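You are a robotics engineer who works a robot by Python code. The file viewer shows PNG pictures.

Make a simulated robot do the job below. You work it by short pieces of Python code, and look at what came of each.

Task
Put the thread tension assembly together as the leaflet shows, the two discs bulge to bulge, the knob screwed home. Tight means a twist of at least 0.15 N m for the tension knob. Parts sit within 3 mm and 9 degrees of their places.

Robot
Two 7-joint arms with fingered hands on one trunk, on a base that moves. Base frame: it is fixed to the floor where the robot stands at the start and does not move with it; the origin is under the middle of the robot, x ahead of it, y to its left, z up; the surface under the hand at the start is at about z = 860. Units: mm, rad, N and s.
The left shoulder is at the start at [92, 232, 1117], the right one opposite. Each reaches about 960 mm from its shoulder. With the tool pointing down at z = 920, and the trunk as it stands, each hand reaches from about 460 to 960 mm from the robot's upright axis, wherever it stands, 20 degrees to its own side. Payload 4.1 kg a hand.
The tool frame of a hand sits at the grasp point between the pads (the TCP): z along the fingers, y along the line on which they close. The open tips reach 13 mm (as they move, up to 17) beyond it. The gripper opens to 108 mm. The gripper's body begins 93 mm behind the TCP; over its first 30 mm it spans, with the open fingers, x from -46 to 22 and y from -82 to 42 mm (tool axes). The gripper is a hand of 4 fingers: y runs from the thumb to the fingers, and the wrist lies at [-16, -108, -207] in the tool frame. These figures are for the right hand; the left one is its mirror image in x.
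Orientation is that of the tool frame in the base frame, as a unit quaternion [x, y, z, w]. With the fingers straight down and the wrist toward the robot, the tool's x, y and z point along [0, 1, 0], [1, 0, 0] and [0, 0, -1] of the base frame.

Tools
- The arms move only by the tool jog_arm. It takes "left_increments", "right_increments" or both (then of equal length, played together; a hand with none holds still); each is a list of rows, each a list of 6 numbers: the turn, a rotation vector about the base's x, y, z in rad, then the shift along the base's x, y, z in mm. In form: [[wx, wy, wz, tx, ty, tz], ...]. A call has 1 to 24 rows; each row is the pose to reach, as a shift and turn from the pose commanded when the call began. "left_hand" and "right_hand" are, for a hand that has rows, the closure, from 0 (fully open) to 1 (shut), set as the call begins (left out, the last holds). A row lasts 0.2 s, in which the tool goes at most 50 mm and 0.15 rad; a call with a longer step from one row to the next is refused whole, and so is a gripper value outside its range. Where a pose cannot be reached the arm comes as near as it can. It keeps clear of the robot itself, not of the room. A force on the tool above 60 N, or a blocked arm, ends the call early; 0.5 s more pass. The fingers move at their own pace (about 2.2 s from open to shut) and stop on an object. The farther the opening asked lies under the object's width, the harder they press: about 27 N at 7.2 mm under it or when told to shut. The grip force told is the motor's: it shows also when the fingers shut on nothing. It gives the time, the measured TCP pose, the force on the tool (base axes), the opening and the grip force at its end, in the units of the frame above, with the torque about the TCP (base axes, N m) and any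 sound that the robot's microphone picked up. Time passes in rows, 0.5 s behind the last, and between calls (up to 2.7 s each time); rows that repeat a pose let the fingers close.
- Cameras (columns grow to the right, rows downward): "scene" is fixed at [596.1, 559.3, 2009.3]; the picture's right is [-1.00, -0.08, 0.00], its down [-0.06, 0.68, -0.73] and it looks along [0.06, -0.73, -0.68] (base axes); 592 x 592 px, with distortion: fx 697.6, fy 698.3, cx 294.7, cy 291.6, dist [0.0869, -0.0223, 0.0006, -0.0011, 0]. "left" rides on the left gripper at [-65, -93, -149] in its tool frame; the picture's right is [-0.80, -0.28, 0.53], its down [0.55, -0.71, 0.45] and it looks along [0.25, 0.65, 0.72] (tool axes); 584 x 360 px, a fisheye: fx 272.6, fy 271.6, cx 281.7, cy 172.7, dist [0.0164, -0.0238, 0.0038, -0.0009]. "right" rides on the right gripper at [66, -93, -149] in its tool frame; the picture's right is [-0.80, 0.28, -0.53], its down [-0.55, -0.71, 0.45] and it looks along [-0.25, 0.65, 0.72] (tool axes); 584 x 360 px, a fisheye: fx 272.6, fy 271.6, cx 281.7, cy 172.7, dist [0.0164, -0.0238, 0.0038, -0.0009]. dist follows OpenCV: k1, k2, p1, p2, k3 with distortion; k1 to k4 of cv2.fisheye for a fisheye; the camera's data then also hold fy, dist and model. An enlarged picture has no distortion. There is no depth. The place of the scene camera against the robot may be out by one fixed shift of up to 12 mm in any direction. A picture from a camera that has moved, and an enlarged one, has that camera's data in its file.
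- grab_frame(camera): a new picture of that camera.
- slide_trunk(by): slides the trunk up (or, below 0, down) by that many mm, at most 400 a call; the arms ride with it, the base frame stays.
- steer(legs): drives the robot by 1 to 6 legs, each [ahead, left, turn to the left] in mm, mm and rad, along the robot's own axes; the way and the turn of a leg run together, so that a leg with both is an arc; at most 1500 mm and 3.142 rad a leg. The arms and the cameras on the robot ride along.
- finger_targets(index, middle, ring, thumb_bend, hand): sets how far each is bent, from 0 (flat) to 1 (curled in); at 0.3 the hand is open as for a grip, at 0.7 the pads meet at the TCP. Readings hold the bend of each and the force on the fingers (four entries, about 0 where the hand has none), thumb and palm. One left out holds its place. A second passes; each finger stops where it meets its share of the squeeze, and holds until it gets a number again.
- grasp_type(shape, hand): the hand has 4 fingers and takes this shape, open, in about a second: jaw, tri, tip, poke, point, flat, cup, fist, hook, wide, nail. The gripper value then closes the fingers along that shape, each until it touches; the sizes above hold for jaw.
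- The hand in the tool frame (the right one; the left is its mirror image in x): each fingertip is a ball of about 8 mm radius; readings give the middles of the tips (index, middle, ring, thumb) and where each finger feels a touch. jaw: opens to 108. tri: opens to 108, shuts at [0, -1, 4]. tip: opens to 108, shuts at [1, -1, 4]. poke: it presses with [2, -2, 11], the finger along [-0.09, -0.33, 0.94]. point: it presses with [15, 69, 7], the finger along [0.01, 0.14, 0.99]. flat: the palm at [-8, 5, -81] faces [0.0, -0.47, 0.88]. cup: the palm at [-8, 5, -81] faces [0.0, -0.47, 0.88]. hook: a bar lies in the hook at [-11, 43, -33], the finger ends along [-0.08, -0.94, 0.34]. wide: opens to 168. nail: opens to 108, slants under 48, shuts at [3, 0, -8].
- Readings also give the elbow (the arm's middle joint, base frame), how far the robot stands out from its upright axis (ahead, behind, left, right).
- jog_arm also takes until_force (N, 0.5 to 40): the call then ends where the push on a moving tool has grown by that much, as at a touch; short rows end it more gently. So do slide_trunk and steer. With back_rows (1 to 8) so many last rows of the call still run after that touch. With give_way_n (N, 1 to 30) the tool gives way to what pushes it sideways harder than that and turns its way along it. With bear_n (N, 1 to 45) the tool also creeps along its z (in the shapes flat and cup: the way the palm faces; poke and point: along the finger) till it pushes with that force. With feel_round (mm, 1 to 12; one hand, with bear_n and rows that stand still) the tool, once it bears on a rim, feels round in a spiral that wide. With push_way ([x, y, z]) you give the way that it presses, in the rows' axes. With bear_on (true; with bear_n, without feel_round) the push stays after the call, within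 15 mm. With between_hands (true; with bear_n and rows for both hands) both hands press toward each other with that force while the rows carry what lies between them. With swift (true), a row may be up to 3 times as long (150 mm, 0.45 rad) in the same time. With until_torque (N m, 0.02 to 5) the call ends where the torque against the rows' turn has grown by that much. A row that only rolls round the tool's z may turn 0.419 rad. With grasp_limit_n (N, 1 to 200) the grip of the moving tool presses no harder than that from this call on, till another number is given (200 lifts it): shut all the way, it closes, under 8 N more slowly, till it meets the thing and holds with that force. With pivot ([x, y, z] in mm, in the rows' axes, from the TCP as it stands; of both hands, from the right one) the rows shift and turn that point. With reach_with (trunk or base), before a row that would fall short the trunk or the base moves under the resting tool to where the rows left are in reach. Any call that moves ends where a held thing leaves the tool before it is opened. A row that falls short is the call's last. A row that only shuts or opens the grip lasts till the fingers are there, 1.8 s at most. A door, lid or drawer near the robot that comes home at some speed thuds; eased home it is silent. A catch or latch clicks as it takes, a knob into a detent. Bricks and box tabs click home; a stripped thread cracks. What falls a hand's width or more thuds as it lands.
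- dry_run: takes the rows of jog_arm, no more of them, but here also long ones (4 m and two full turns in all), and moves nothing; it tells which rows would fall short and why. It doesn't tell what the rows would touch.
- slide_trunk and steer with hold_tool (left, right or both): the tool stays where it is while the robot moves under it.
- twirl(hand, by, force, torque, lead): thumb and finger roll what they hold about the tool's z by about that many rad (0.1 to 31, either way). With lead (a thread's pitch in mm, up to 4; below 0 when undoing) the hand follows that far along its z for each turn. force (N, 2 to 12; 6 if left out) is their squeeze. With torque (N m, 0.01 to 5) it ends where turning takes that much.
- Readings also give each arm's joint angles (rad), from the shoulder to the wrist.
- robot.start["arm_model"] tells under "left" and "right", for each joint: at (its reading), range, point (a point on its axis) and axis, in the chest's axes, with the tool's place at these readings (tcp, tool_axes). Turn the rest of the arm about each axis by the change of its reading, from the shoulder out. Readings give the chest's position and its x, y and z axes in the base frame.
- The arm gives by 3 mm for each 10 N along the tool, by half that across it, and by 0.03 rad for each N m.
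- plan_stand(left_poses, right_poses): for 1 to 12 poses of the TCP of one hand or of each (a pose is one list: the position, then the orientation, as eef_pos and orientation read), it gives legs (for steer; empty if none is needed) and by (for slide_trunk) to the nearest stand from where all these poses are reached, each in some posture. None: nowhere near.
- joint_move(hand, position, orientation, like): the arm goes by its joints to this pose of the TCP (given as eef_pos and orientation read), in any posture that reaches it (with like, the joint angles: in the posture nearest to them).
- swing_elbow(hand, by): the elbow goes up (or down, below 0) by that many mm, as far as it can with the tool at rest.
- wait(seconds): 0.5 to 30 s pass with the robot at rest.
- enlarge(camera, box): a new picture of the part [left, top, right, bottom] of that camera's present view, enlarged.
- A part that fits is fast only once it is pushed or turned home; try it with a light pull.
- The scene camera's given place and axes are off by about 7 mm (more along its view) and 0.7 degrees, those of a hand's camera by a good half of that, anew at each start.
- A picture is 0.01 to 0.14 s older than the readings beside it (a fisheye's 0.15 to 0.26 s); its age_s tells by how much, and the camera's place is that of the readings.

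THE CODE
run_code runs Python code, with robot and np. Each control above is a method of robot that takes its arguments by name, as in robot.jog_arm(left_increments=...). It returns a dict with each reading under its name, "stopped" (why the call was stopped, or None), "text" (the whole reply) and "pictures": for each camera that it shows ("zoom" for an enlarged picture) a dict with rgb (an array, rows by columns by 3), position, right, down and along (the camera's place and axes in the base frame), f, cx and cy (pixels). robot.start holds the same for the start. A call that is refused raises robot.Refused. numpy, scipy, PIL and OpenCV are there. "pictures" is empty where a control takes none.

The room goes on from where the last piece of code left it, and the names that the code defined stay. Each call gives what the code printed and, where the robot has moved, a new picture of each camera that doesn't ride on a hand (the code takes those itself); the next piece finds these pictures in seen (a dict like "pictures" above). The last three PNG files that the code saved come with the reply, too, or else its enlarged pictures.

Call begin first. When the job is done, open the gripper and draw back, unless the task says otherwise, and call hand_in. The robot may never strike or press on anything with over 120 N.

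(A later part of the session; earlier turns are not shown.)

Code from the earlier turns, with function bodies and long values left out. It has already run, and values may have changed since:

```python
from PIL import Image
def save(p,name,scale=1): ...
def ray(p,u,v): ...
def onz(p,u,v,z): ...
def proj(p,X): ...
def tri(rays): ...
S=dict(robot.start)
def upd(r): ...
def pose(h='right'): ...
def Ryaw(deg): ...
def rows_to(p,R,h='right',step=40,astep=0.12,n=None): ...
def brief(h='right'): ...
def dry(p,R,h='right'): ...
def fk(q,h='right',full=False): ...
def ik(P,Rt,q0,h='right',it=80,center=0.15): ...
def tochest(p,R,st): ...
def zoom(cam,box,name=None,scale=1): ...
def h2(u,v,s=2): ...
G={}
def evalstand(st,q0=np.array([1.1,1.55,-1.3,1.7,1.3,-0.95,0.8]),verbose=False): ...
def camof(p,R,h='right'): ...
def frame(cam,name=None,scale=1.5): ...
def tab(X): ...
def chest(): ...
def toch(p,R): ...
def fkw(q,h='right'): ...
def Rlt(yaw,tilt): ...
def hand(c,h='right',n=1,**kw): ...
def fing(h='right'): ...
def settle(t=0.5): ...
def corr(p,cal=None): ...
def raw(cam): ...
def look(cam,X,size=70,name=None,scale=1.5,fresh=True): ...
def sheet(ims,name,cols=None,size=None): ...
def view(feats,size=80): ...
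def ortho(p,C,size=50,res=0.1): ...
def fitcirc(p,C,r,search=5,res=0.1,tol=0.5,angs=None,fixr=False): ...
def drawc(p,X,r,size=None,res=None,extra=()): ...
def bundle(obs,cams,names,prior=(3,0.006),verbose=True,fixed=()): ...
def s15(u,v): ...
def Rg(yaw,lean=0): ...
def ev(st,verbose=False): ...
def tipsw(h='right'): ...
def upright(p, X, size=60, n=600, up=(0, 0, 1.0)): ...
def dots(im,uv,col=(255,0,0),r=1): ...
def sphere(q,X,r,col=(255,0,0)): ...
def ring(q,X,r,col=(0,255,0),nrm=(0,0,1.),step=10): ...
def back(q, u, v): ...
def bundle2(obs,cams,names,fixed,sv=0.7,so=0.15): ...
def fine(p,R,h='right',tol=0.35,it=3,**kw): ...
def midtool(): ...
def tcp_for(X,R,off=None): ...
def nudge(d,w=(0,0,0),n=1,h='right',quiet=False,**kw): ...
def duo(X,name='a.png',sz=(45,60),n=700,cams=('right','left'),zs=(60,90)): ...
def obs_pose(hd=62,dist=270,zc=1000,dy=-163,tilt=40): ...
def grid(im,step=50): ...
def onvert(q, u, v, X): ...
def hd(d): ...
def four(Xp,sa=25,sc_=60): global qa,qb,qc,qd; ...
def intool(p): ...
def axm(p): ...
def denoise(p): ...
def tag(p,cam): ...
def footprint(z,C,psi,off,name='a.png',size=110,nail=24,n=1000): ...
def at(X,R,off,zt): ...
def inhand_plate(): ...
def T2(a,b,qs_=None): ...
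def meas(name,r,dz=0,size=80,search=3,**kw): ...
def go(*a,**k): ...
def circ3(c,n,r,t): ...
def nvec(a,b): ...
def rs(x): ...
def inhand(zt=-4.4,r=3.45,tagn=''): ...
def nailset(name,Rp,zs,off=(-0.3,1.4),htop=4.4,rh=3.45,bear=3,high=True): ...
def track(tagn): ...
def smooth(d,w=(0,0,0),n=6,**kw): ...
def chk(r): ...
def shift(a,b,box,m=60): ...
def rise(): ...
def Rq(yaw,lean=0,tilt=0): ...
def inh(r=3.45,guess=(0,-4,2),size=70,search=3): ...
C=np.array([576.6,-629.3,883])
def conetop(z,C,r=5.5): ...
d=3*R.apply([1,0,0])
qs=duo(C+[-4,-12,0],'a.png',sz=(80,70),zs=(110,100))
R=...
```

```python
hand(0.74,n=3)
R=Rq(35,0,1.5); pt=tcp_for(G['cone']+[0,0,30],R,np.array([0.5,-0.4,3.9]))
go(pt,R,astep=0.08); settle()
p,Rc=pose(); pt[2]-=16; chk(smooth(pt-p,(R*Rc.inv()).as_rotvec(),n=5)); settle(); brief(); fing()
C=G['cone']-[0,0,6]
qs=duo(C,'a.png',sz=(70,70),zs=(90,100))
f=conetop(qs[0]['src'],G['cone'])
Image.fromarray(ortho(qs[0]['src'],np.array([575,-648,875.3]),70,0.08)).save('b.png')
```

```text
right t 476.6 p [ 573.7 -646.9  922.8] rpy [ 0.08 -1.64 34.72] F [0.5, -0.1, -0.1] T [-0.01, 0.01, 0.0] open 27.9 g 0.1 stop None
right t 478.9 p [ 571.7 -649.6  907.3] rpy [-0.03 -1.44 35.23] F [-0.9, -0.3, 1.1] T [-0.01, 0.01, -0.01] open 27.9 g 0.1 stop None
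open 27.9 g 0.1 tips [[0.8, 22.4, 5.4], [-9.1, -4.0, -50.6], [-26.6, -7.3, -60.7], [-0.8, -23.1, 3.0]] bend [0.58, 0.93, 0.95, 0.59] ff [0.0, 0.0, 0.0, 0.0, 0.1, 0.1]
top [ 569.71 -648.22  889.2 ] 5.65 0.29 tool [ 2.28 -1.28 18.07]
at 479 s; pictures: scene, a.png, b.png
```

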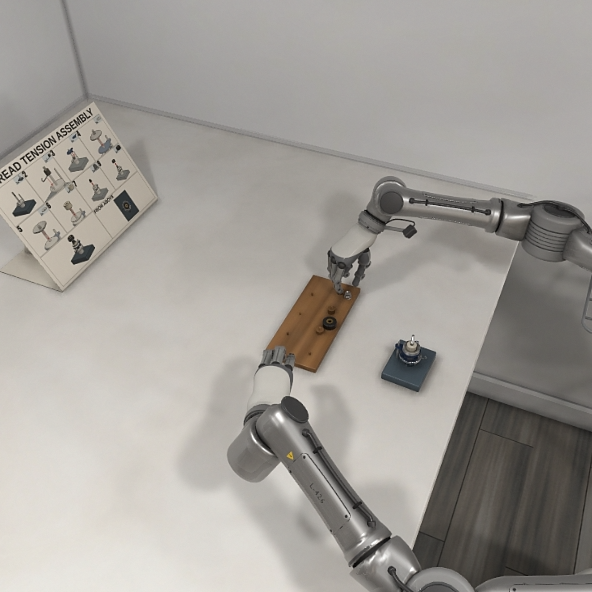

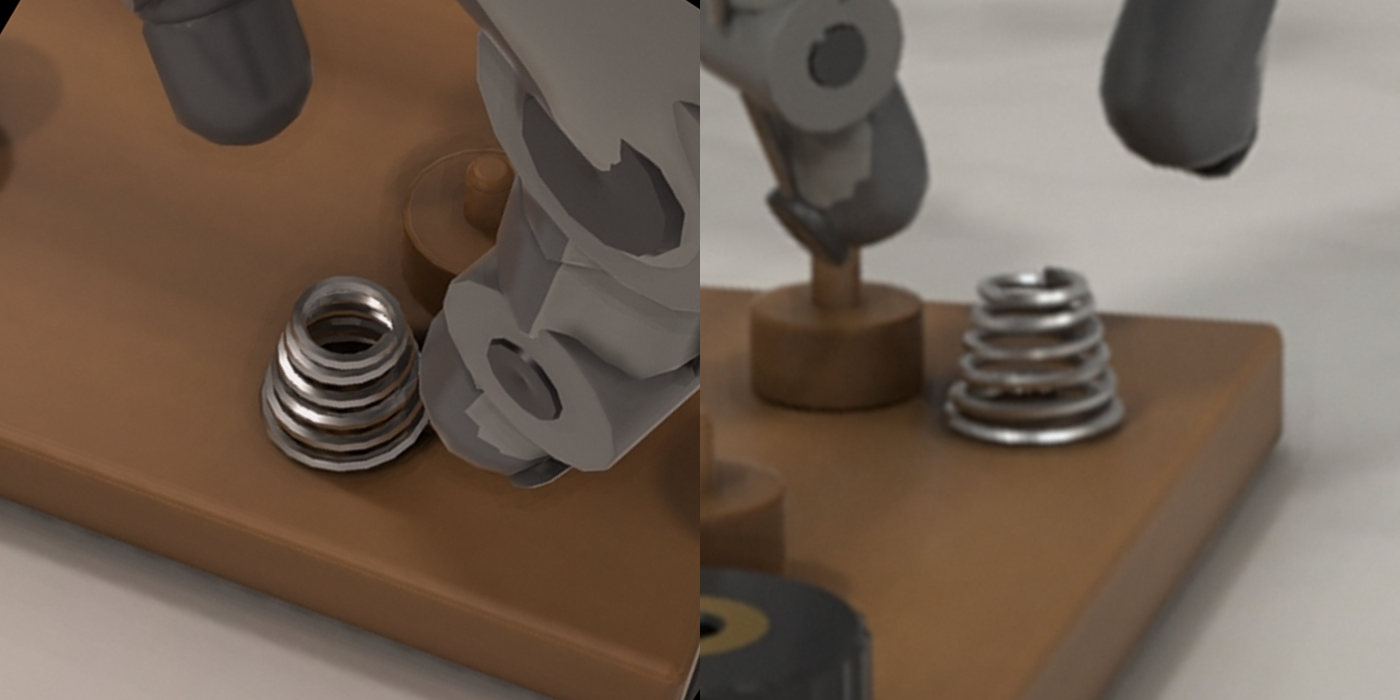

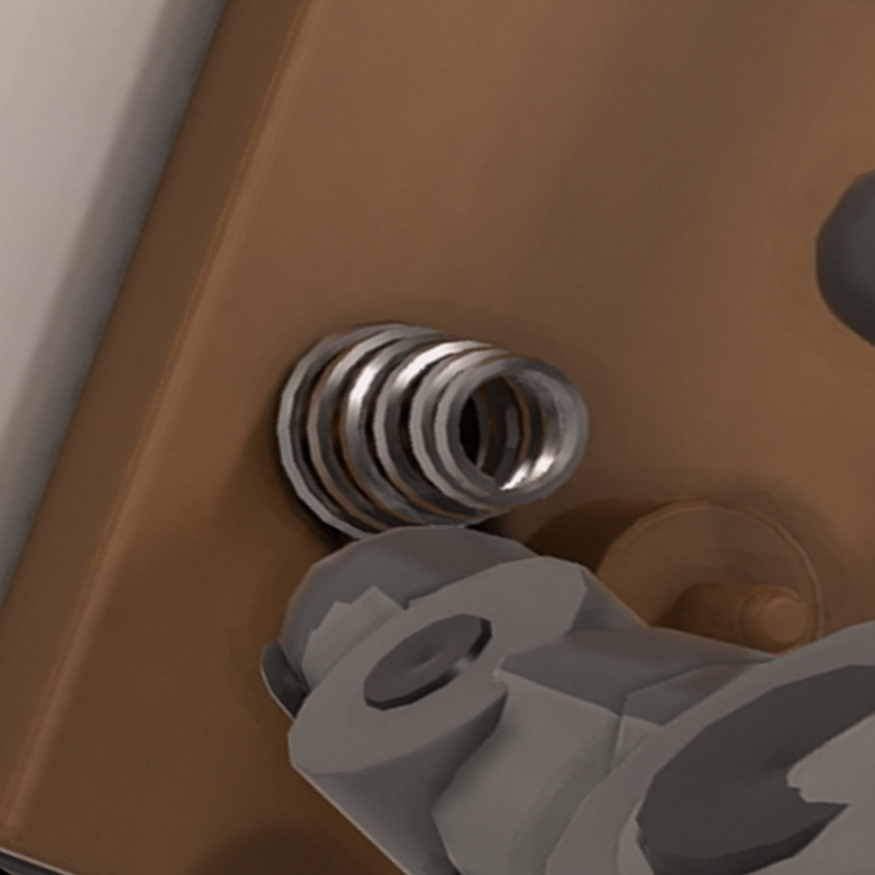

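```python
r=nudge([-0.6,1.8,-17.8],n=12,until_force=2.5); settle(); brief(); print(tipsw()[[0,3]])
G['cone']=np.array([571.1,-647.7,889.2]); C=G['cone']-[0,0,6]
qs=duo(C,'a.png',sz=(60,70),zs=(80,100))
f=conetop(qs[0]['src'],G['cone']); fing()
```

```text
right t 481.6 p [ 571.8 -647.6  891. ] rpy [-0.03 -1.44 35.23] F [-0.2, -0.7, 0.4] T [0.0, 0.02, 0.0] open 27.9 g 0.0 stop None
right t 482.1 p [ 571.8 -647.5  891.2] rpy [-0.03 -1.44 35.23] F [1.4, -0.3, 0.2] T [-0.02, 0.0, -0.01] open 27.9 g 0.1 stop None
[[ 589.74 -633.85  886.36]
 [ 553.46 -661.43  887.62]]
top [ 569.31 -647.55  889.2 ] 5.59 0.49 tool [ 1.4  -2.11  1.95]
open 27.9 g 0.1 tips [[0.8, 22.4, 5.4], [-9.1, -4.0, -50.6], [-26.6, -7.3, -60.7], [-0.8, -23.1, 3.0]] bend [0.58, 0.93, 0.95, 0.59] ff [0.0, 0.1, 0.0, 0.0, 0.0, 0.1]
at 482 s; pictures: scene, a.png
```

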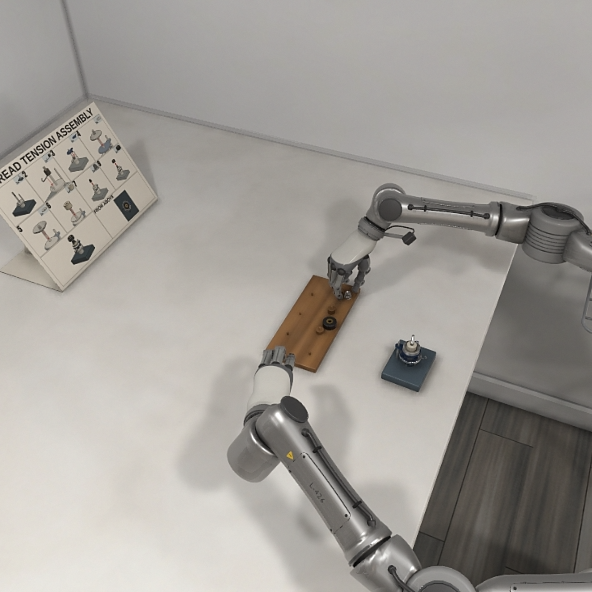

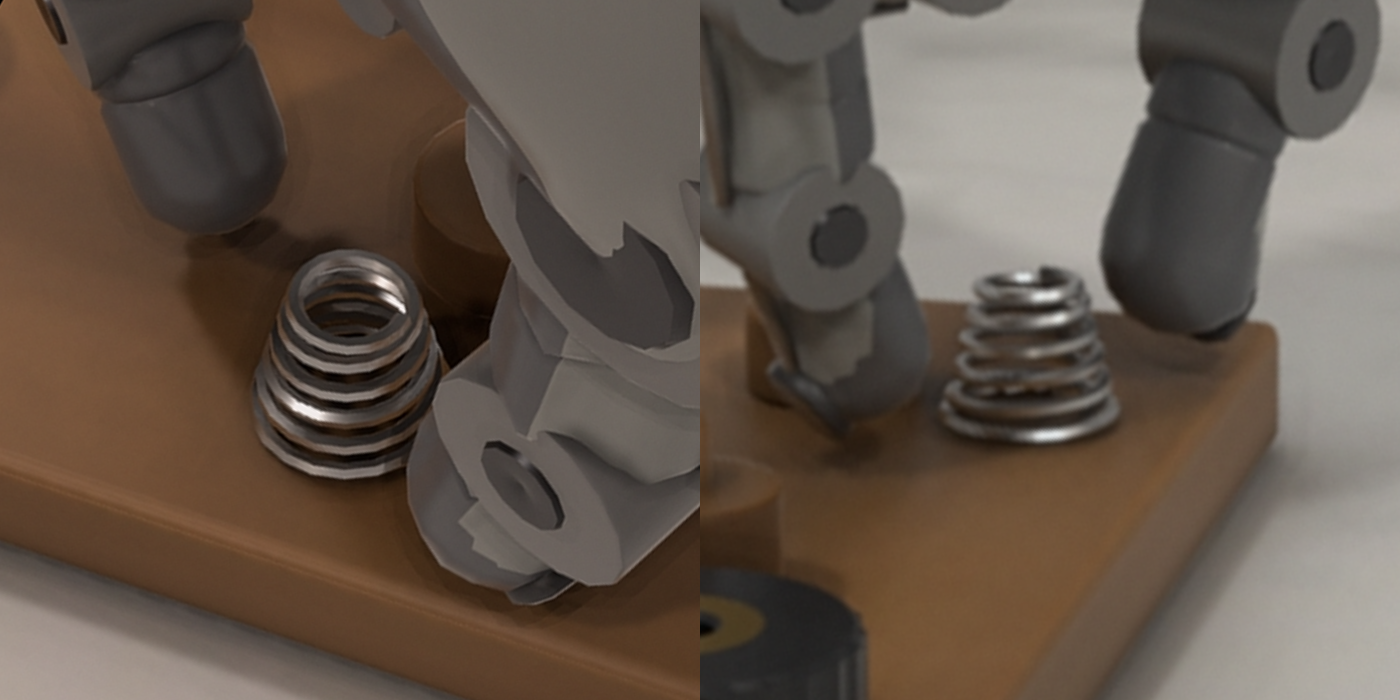

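```python
p,R=pose(); d=R.apply([-1.2,-0.4,0]); d[2]=-1.5
nudge(d,n=3); hand(0.82,n=3,grasp_limit_n=2); settle(); brief(); fing()
qs=duo(C,'a.png',sz=(45,50),zs=(60,80))
print(tipsw()[[0,3]])
```

```text
right t 482.8 p [ 571.6 -648.6  889.5] rpy [-0.03 -1.44 35.23] F [-0.4, -0.2, -0.2] T [0.01, 0.0, -0.02] open 27.9 g 0.1 stop None
right t 484.9 p [ 571.6 -648.6  889.5] rpy [-0.03 -1.44 35.23] F [0.3, 0.2, 0.3] T [-0.02, -0.03, 0.02] open 20.7 g 0.1 stop None
open 20.7 g 0.1 tips [[0.9, 16.9, 4.2], [-9.1, -4.0, -50.6], [-26.6, -7.3, -60.7], [-0.9, -17.8, 3.5]] bend [0.62, 0.93, 0.95, 0.62] ff [0.0, 0.0, 0.0, 0.1, 0.1, 0.0]
[[ 584.97 -638.06  885.72]
 [ 557.66 -659.55  885.56]]
at 485 s; pictures: scene, a.png
```

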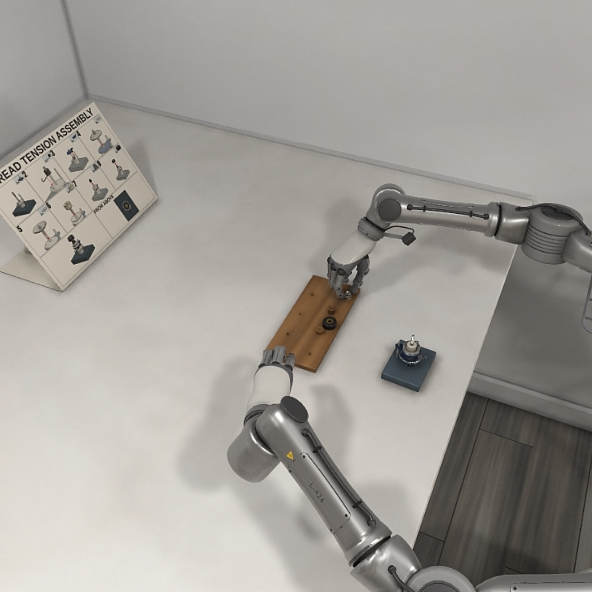

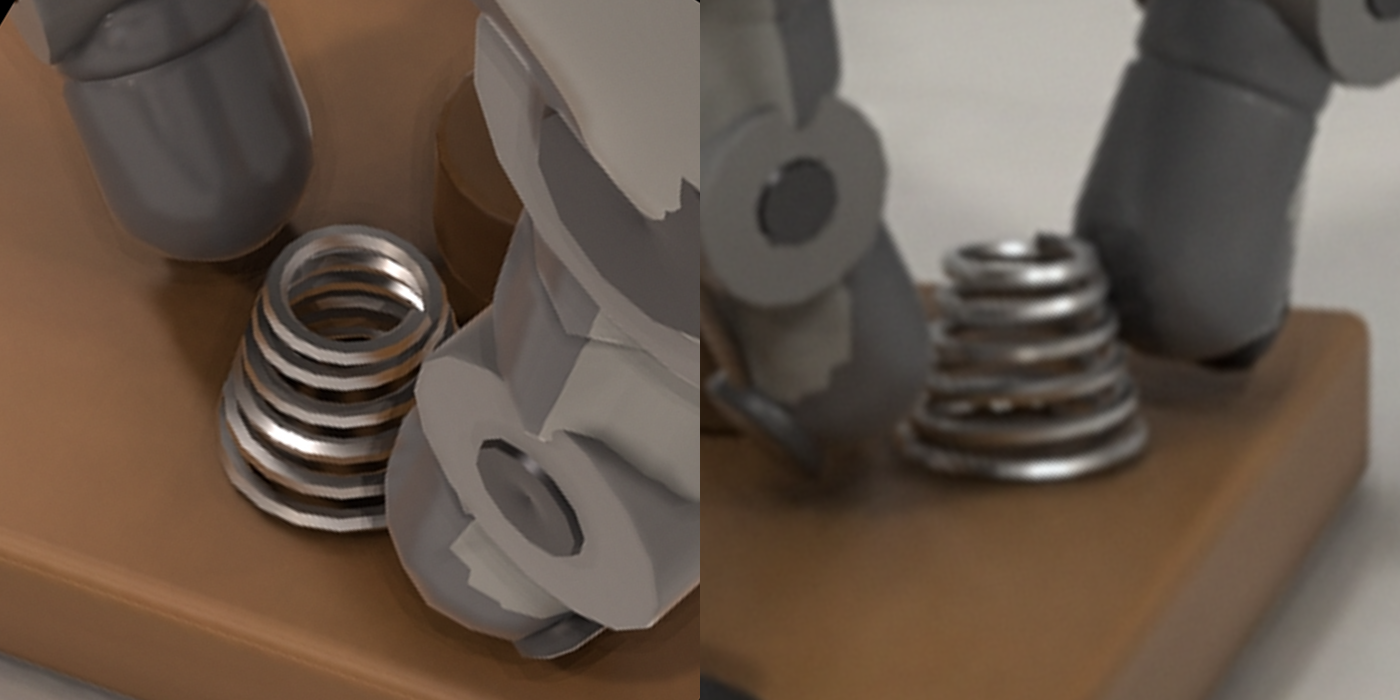

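```python
hand(0.875,n=4,grasp_limit_n=2); settle(); brief(); fing()
qs=duo(C,'a.png',sz=(45,50),zs=(60,80))
```

```text
right t 486.8 p [ 571.6 -648.6  889.5] rpy [-0.03 -1.44 35.23] F [0.5, -0.4, 0.6] T [-0.04, 0.01, -0.02] open 11.9 g 0.1 stop None
open 11.9 g 0.1 tips [[1.4, 14.6, 4.5], [-8.9, -4.5, -50.1], [-26.6, -7.3, -60.7], [-0.4, -16.1, 3.9]] bend [0.63, 0.93, 0.95, 0.64] ff [0.0, 0.0, 0.0, 0.1, 0.1, 0.0]
at 487 s; pictures: scene, a.png
```

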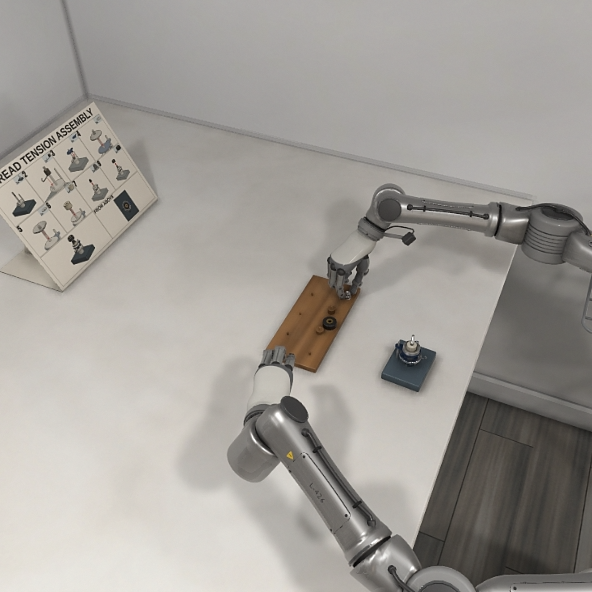

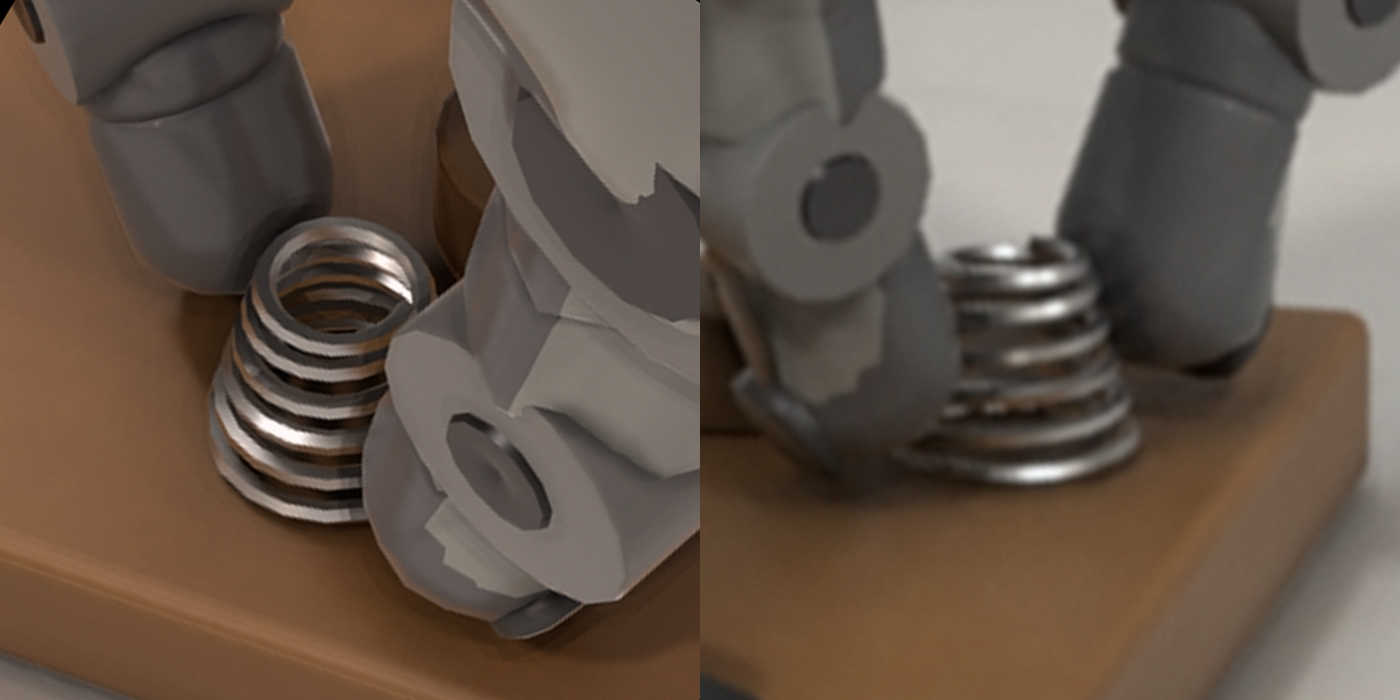

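```python
hand(0.91,n=4,grasp_limit_n=2); settle(); brief(); fing()
qs=duo(C,'a.png',sz=(45,50),zs=(60,80))
```

```text
right t 488.4 p [ 571.6 -648.6  889.5] rpy [-0.03 -1.44 35.23] F [-0.7, -0.7, -0.3] T [0.0, 0.01, -0.02] open 12.7 g 2.0 stop None
open 12.7 g 2.0 tips [[0.1, 12.3, 4.1], [-9.6, -2.6, -54.2], [-27.6, -7.6, -64.7], [-0.7, -14.8, 2.8]] bend [0.67, 0.95, 0.97, 0.65] ff [1.5, 0.1, 0.1, 0.0, 1.5, 0.0]
at 488 s; pictures: scene, a.png
```

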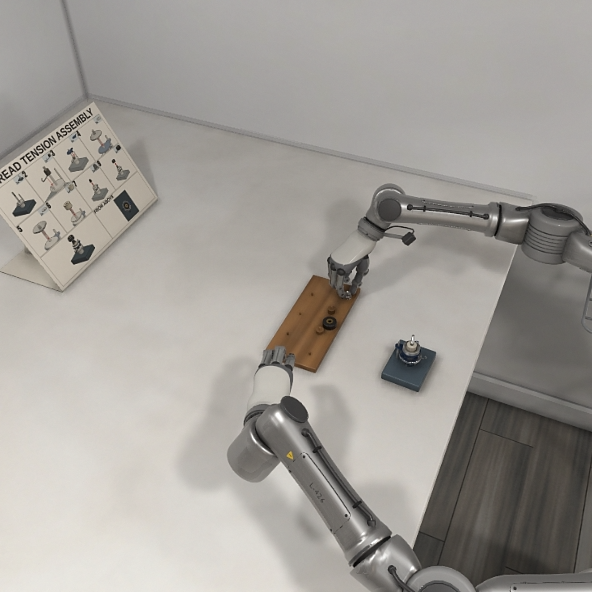

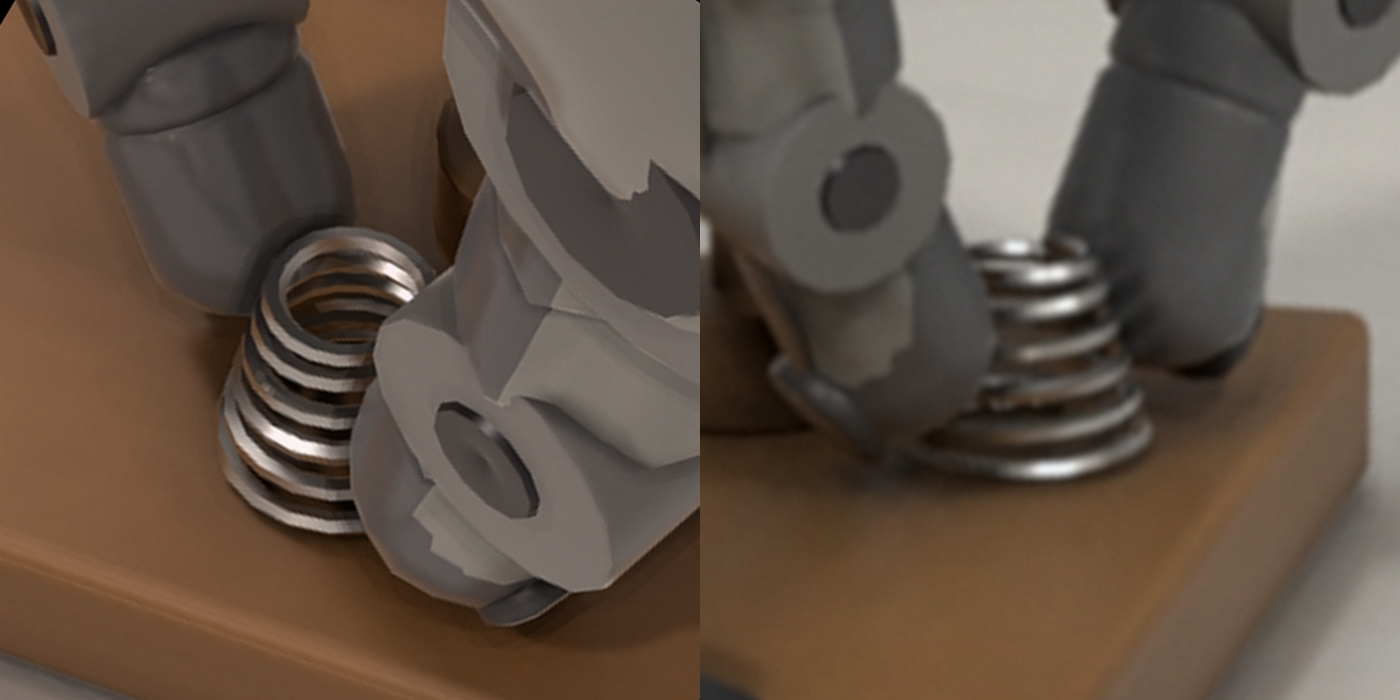

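```python
def inhandpic(off=(0,-1,5),size=40,n=500):
    p,R=pose(); X=p+R.apply(off); return upright(look('right',X,60),X,size,n,up=R.apply([0,0,-1]))
a=[inhandpic()]
settle(3); fing(); a.append(inhandpic())
chk(smooth([0,0,2.5],n=3)); settle(1); fing(); brief(); a.append(inhandpic())
settle(4); fing(); a.append(inhandpic())
sheet(a,'b.png',4,500)
qs=duo(C,'a.png',sz=(45,50),zs=(60,80))
```

```text
open 12.7 g 2.4 tips [[0.1, 12.3, 4.1], [-9.6, -2.6, -54.2], [-27.6, -7.6, -64.7], [-0.7, -14.8, 2.8]] bend [0.67, 0.95, 0.97, 0.65] ff [1.5, 0.0, 0.1, 0.0, 1.5, 0.0]
open 12.7 g 1.6 tips [[0.1, 12.3, 4.1], [-9.6, -2.6, -54.2], [-27.6, -7.6, -64.7], [-0.7, -14.8, 2.8]] bend [0.67, 0.95, 0.97, 0.65] ff [1.5, 0.0, 0.0, 0.0, 1.5, 0.0]
right t 493.4 p [ 572.1 -648.6  892.1] rpy [-0.08 -1.33 35.23] F [0.2, 0.1, -0.3] T [0.0, 0.02, -0.01] open 12.7 g 1.6 stop None
open 12.7 g 1.4 tips [[0.1, 12.3, 4.1], [-9.6, -2.6, -54.2], [-27.6, -7.6, -64.7], [-0.7, -14.8, 2.8]] bend [0.67, 0.95, 0.97, 0.65] ff [1.4, 0.0, 0.0, 0.0, 1.5, 0.0]
at 497 s; pictures: scene, b.png, a.png
```

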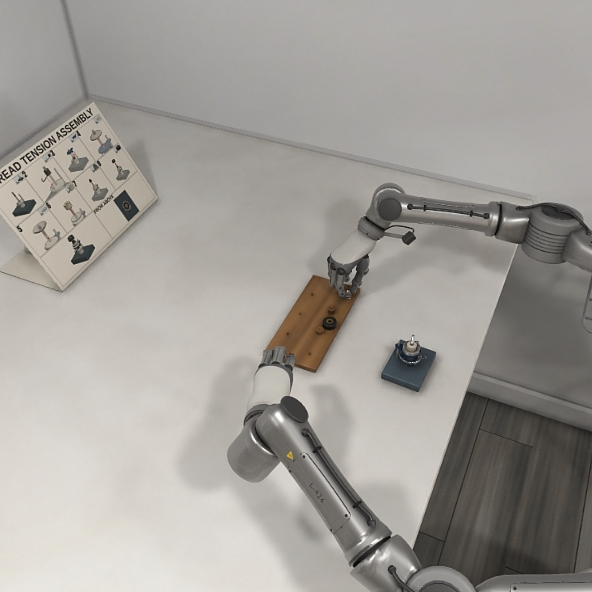

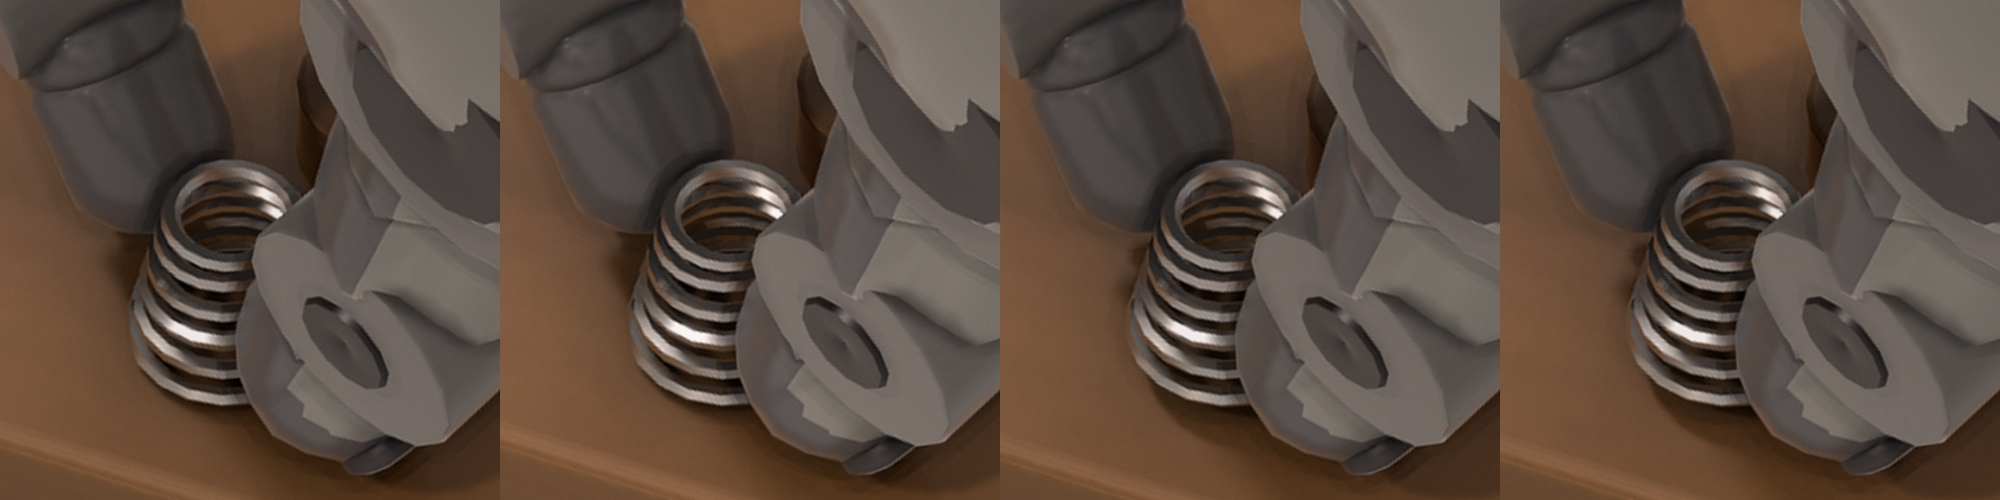

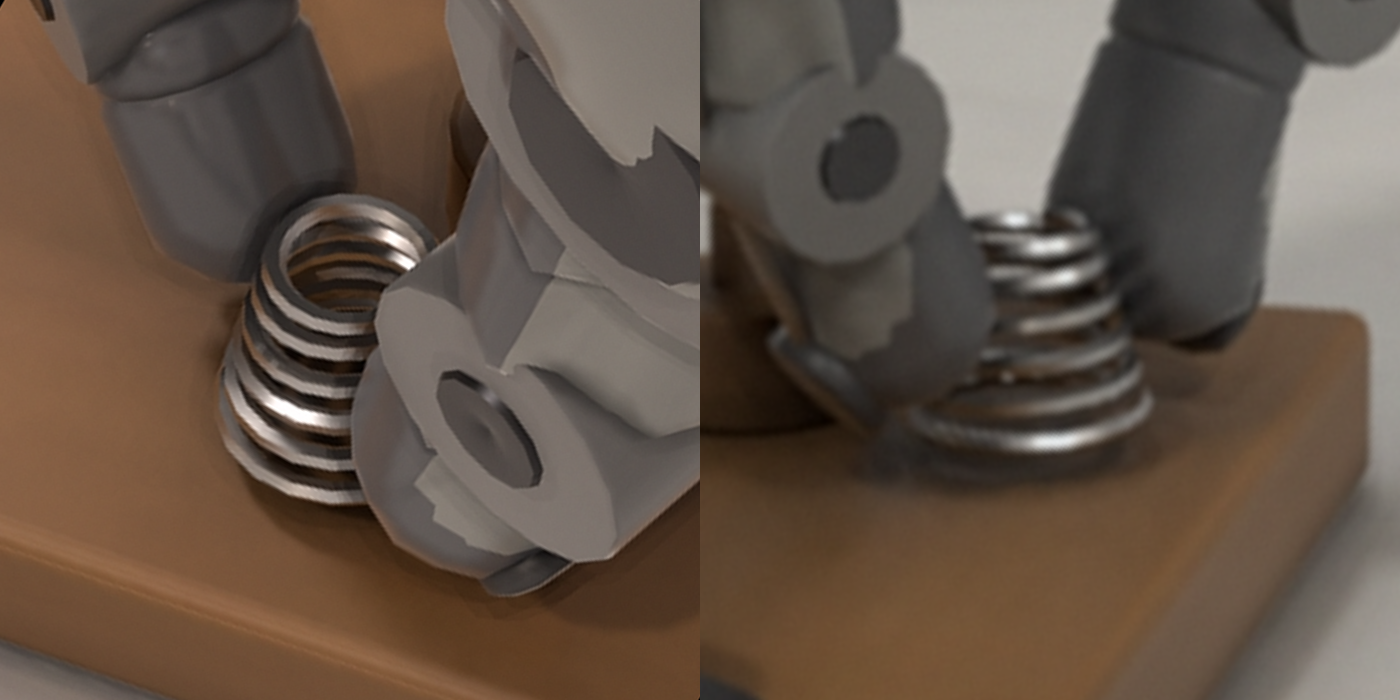

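```python
a=[inhandpic()]
chk(smooth([9,17,0.5],n=6)); settle(); fing(); a.append(inhandpic())
chk(smooth([0,3,0],w=(0,0,np.radians(-45)),n=14)); settle(); fing(); brief(); a.append(inhandpic())
chk(smooth([8,0,3],n=3)); chk(smooth([-8,0,-3],n=3)); settle(2); fing(); a.append(inhandpic())
sheet(a,'b.png',4,500)
p,R=pose(); qs=duo(p-[0,0,7],'a.png',sz=(45,50),zs=(60,80))
```

```text
open 12.7 g 2.1 tips [[0.1, 12.3, 4.1], [-9.6, -2.6, -54.2], [-27.6, -7.6, -64.7], [-0.7, -14.8, 2.8]] bend [0.67, 0.95, 0.97, 0.65] ff [1.5, 0.0, 0.0, 0.0, 1.5, 0.1]
open 12.7 g 1.8 tips [[0.1, 12.3, 4.1], [-9.6, -2.6, -54.2], [-27.6, -7.6, -64.7], [-0.7, -14.8, 2.8]] bend [0.67, 0.95, 0.97, 0.65] ff [1.5, 0.0, 0.0, 0.1, 1.5, 0.1]
right t 503.1 p [ 581.4 -629.4  892. ] rpy [-0.43 -1.58 -9.81] F [-0.6, -0.5, -0.2] T [-0.01, 0.01, -0.01] open 12.7 g 1.8 stop None
open 12.7 g 1.8 tips [[0.1, 12.3, 4.1], [-9.6, -2.6, -54.2], [-27.6, -7.6, -64.7], [-0.7, -14.8, 2.8]] bend [0.67, 0.95, 0.97, 0.65] ff [1.4, 0.0, 0.0, 0.1, 1.5, 0.0]
at 507 s; pictures: scene, b.png, a.png
```

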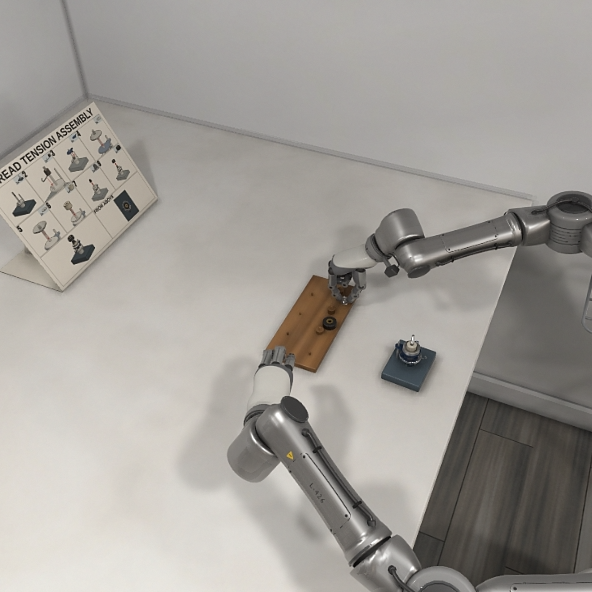

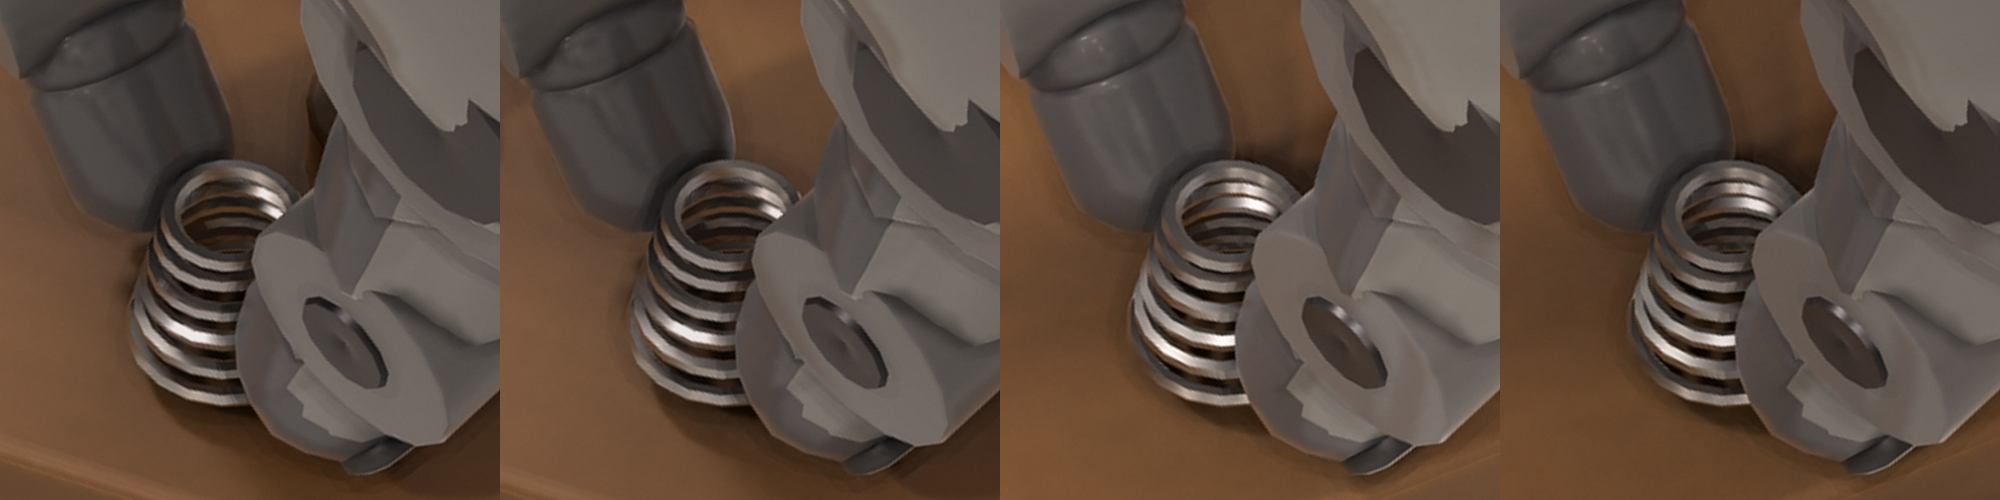

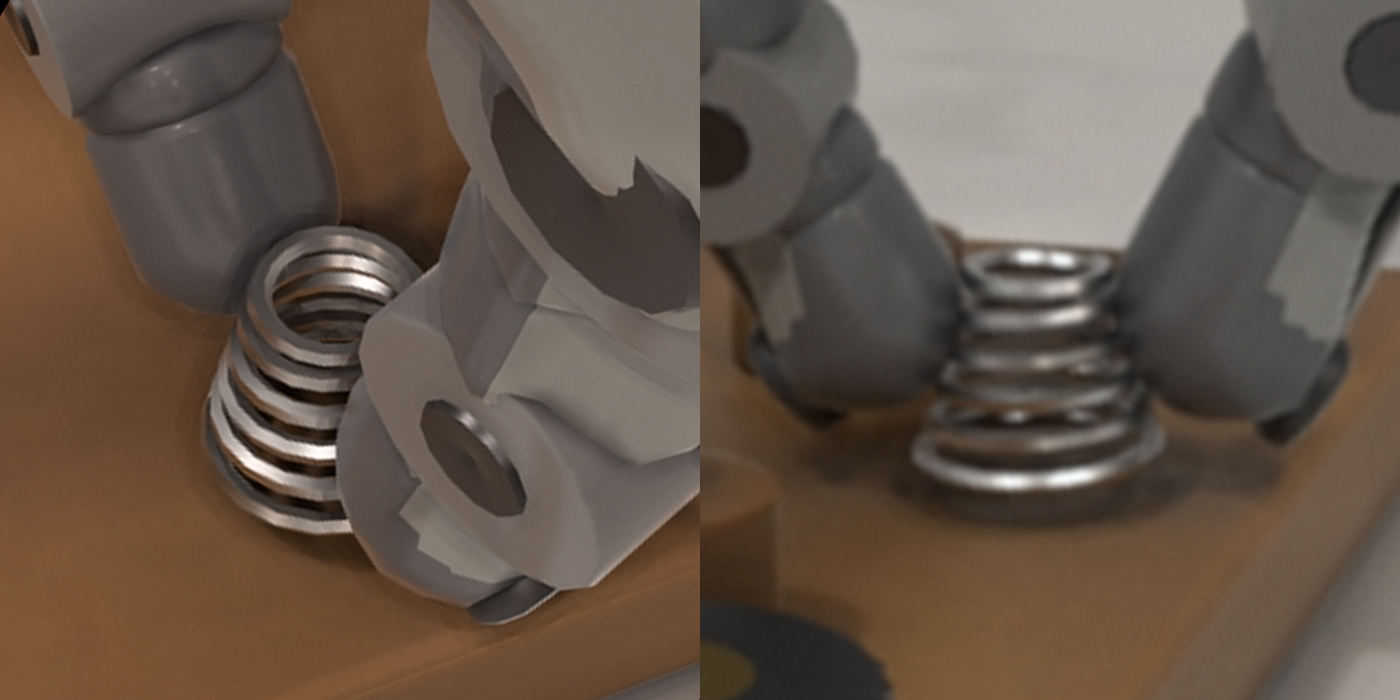

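```python
a=[inhandpic()]
def ff(): return S['right_finger forces'][0],S['right_finger forces'][4]
chk(smooth([0,0,5],n=4)); p,R=pose()
chk(smooth([492-p[0],-545-p[1],0],n=24)); print(ff()); a.append(inhandpic())
assert min(ff())>1.0
chk(smooth([0,0,92],n=22)); print(ff()); a.append(inhandpic()); brief()
sheet(a,'b.png',3,500)
```

```text
(1.5, 1.6)
(1.5, 1.5)
right t 518.4 p [ 493.  -545.8  988.5] rpy [-0.13 -1.39 -9.65] F [0.3, -0.1, 0.2] T [0.03, -0.02, 0.0] open 12.6 g 2.0 stop None
at 518 s; pictures: scene, b.png
```

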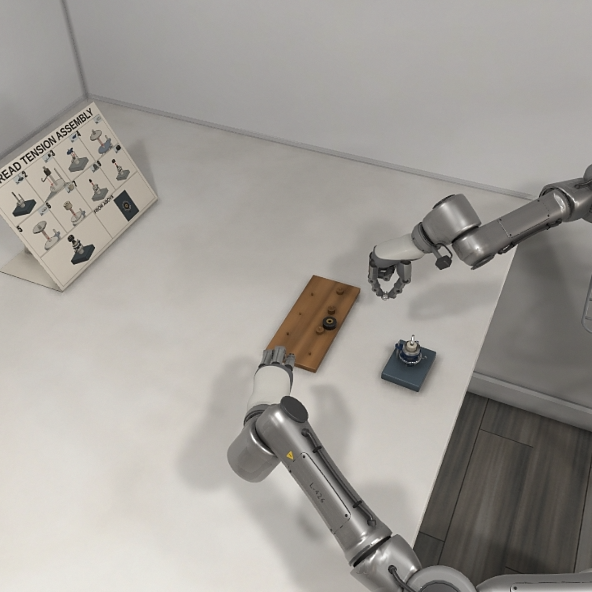

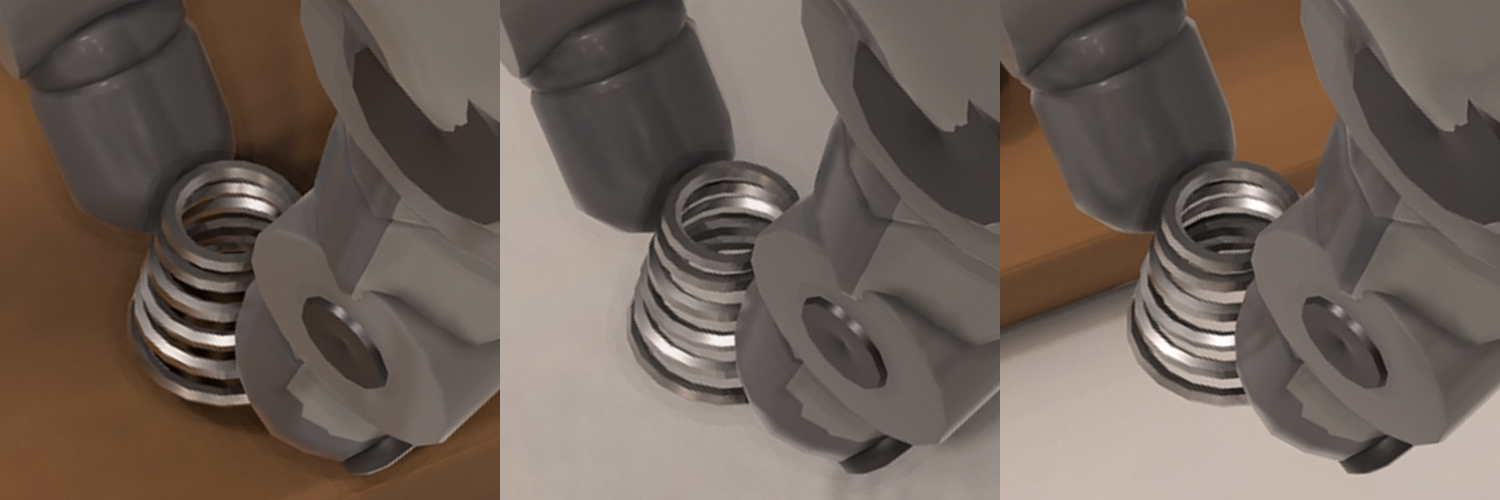

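```python
HC=np.array([0,-1.3,0.0])
p,R=pose(); d=G['posttop']-(p+R.apply(HC)); d[2]=0
chk(smooth(d,n=24)); print(ff())
pL,RL=obs_pose(hd=70); go(pL,RL,'left'); settle(); brief(); fing()
qs=duo(G['posttop']+[0,0,10],'a.png',sz=(55,60),zs=(75,90))
```

```text
(1.5, 1.5)
left t 525.1 p [ 585.  -362.   944.5] rpy [  0.05 -40.02 -92.83] F [-0.4, -0.8, 0.1] T [-0.01, 0.02, 0.0] open 107.8 g 0.0 stop None
right t 525.6 p [ 441.4 -446.9  989.5] rpy [-0.11 -1.55 -9.82] F [0.7, -0.4, 0.0] T [0.0, -0.01, 0.0] open 12.6 g 1.9 stop None
open 12.6 g 1.9 tips [[0.1, 12.3, 4.1], [-9.6, -2.6, -54.2], [-27.6, -7.6, -64.7], [-0.7, -14.8, 2.8]] bend [0.67, 0.95, 0.97, 0.65] ff [1.5, 0.0, 0.0, 0.0, 1.6, 0.0]
at 526 s; pictures: scene, a.png
```

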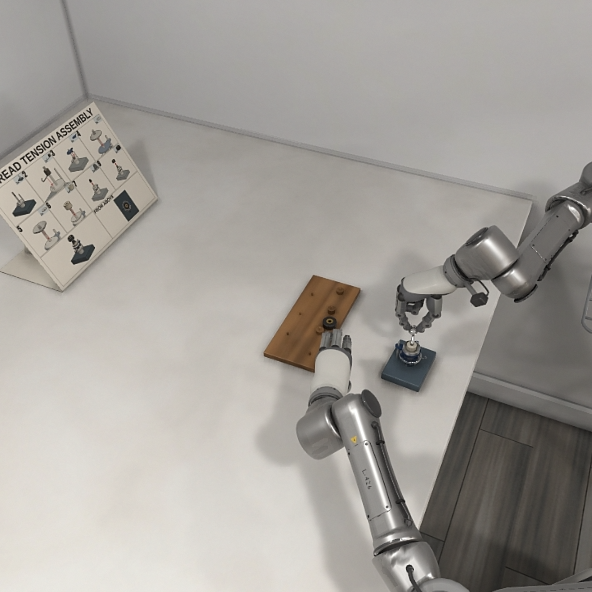

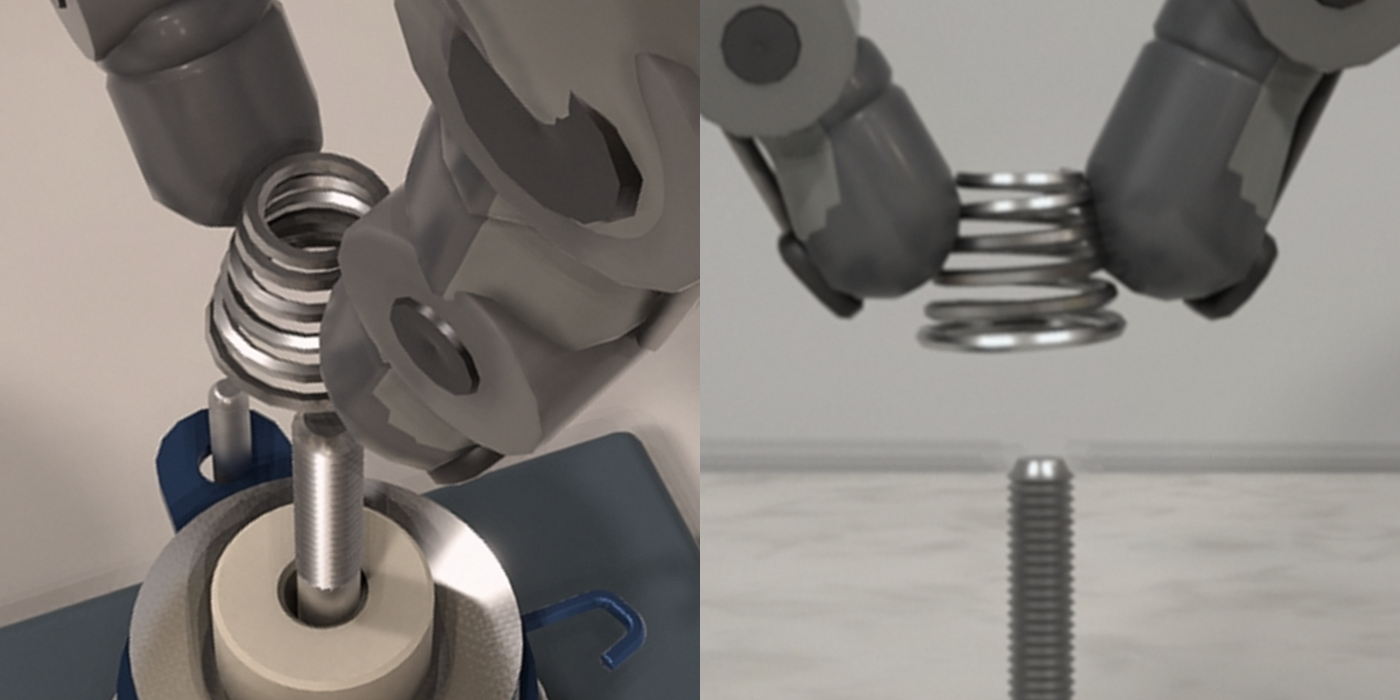

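```python
chk(smooth([-1.5,0.6,-14],n=9)); settle(); brief(); print(ff())
qs=duo(G['posttop']+[0,0,2],'a.png',sz=(45,50),zs=(60,80))
```

```text
right t 528.2 p [ 438.8 -446.6  974.4] rpy [-0.11 -1.55 -9.82] F [0.1, -0.5, -0.4] T [-0.03, 0.03, -0.03] open 12.6 g 1.5 stop None
(1.5, 1.5)
at 528 s; pictures: scene, a.png
```

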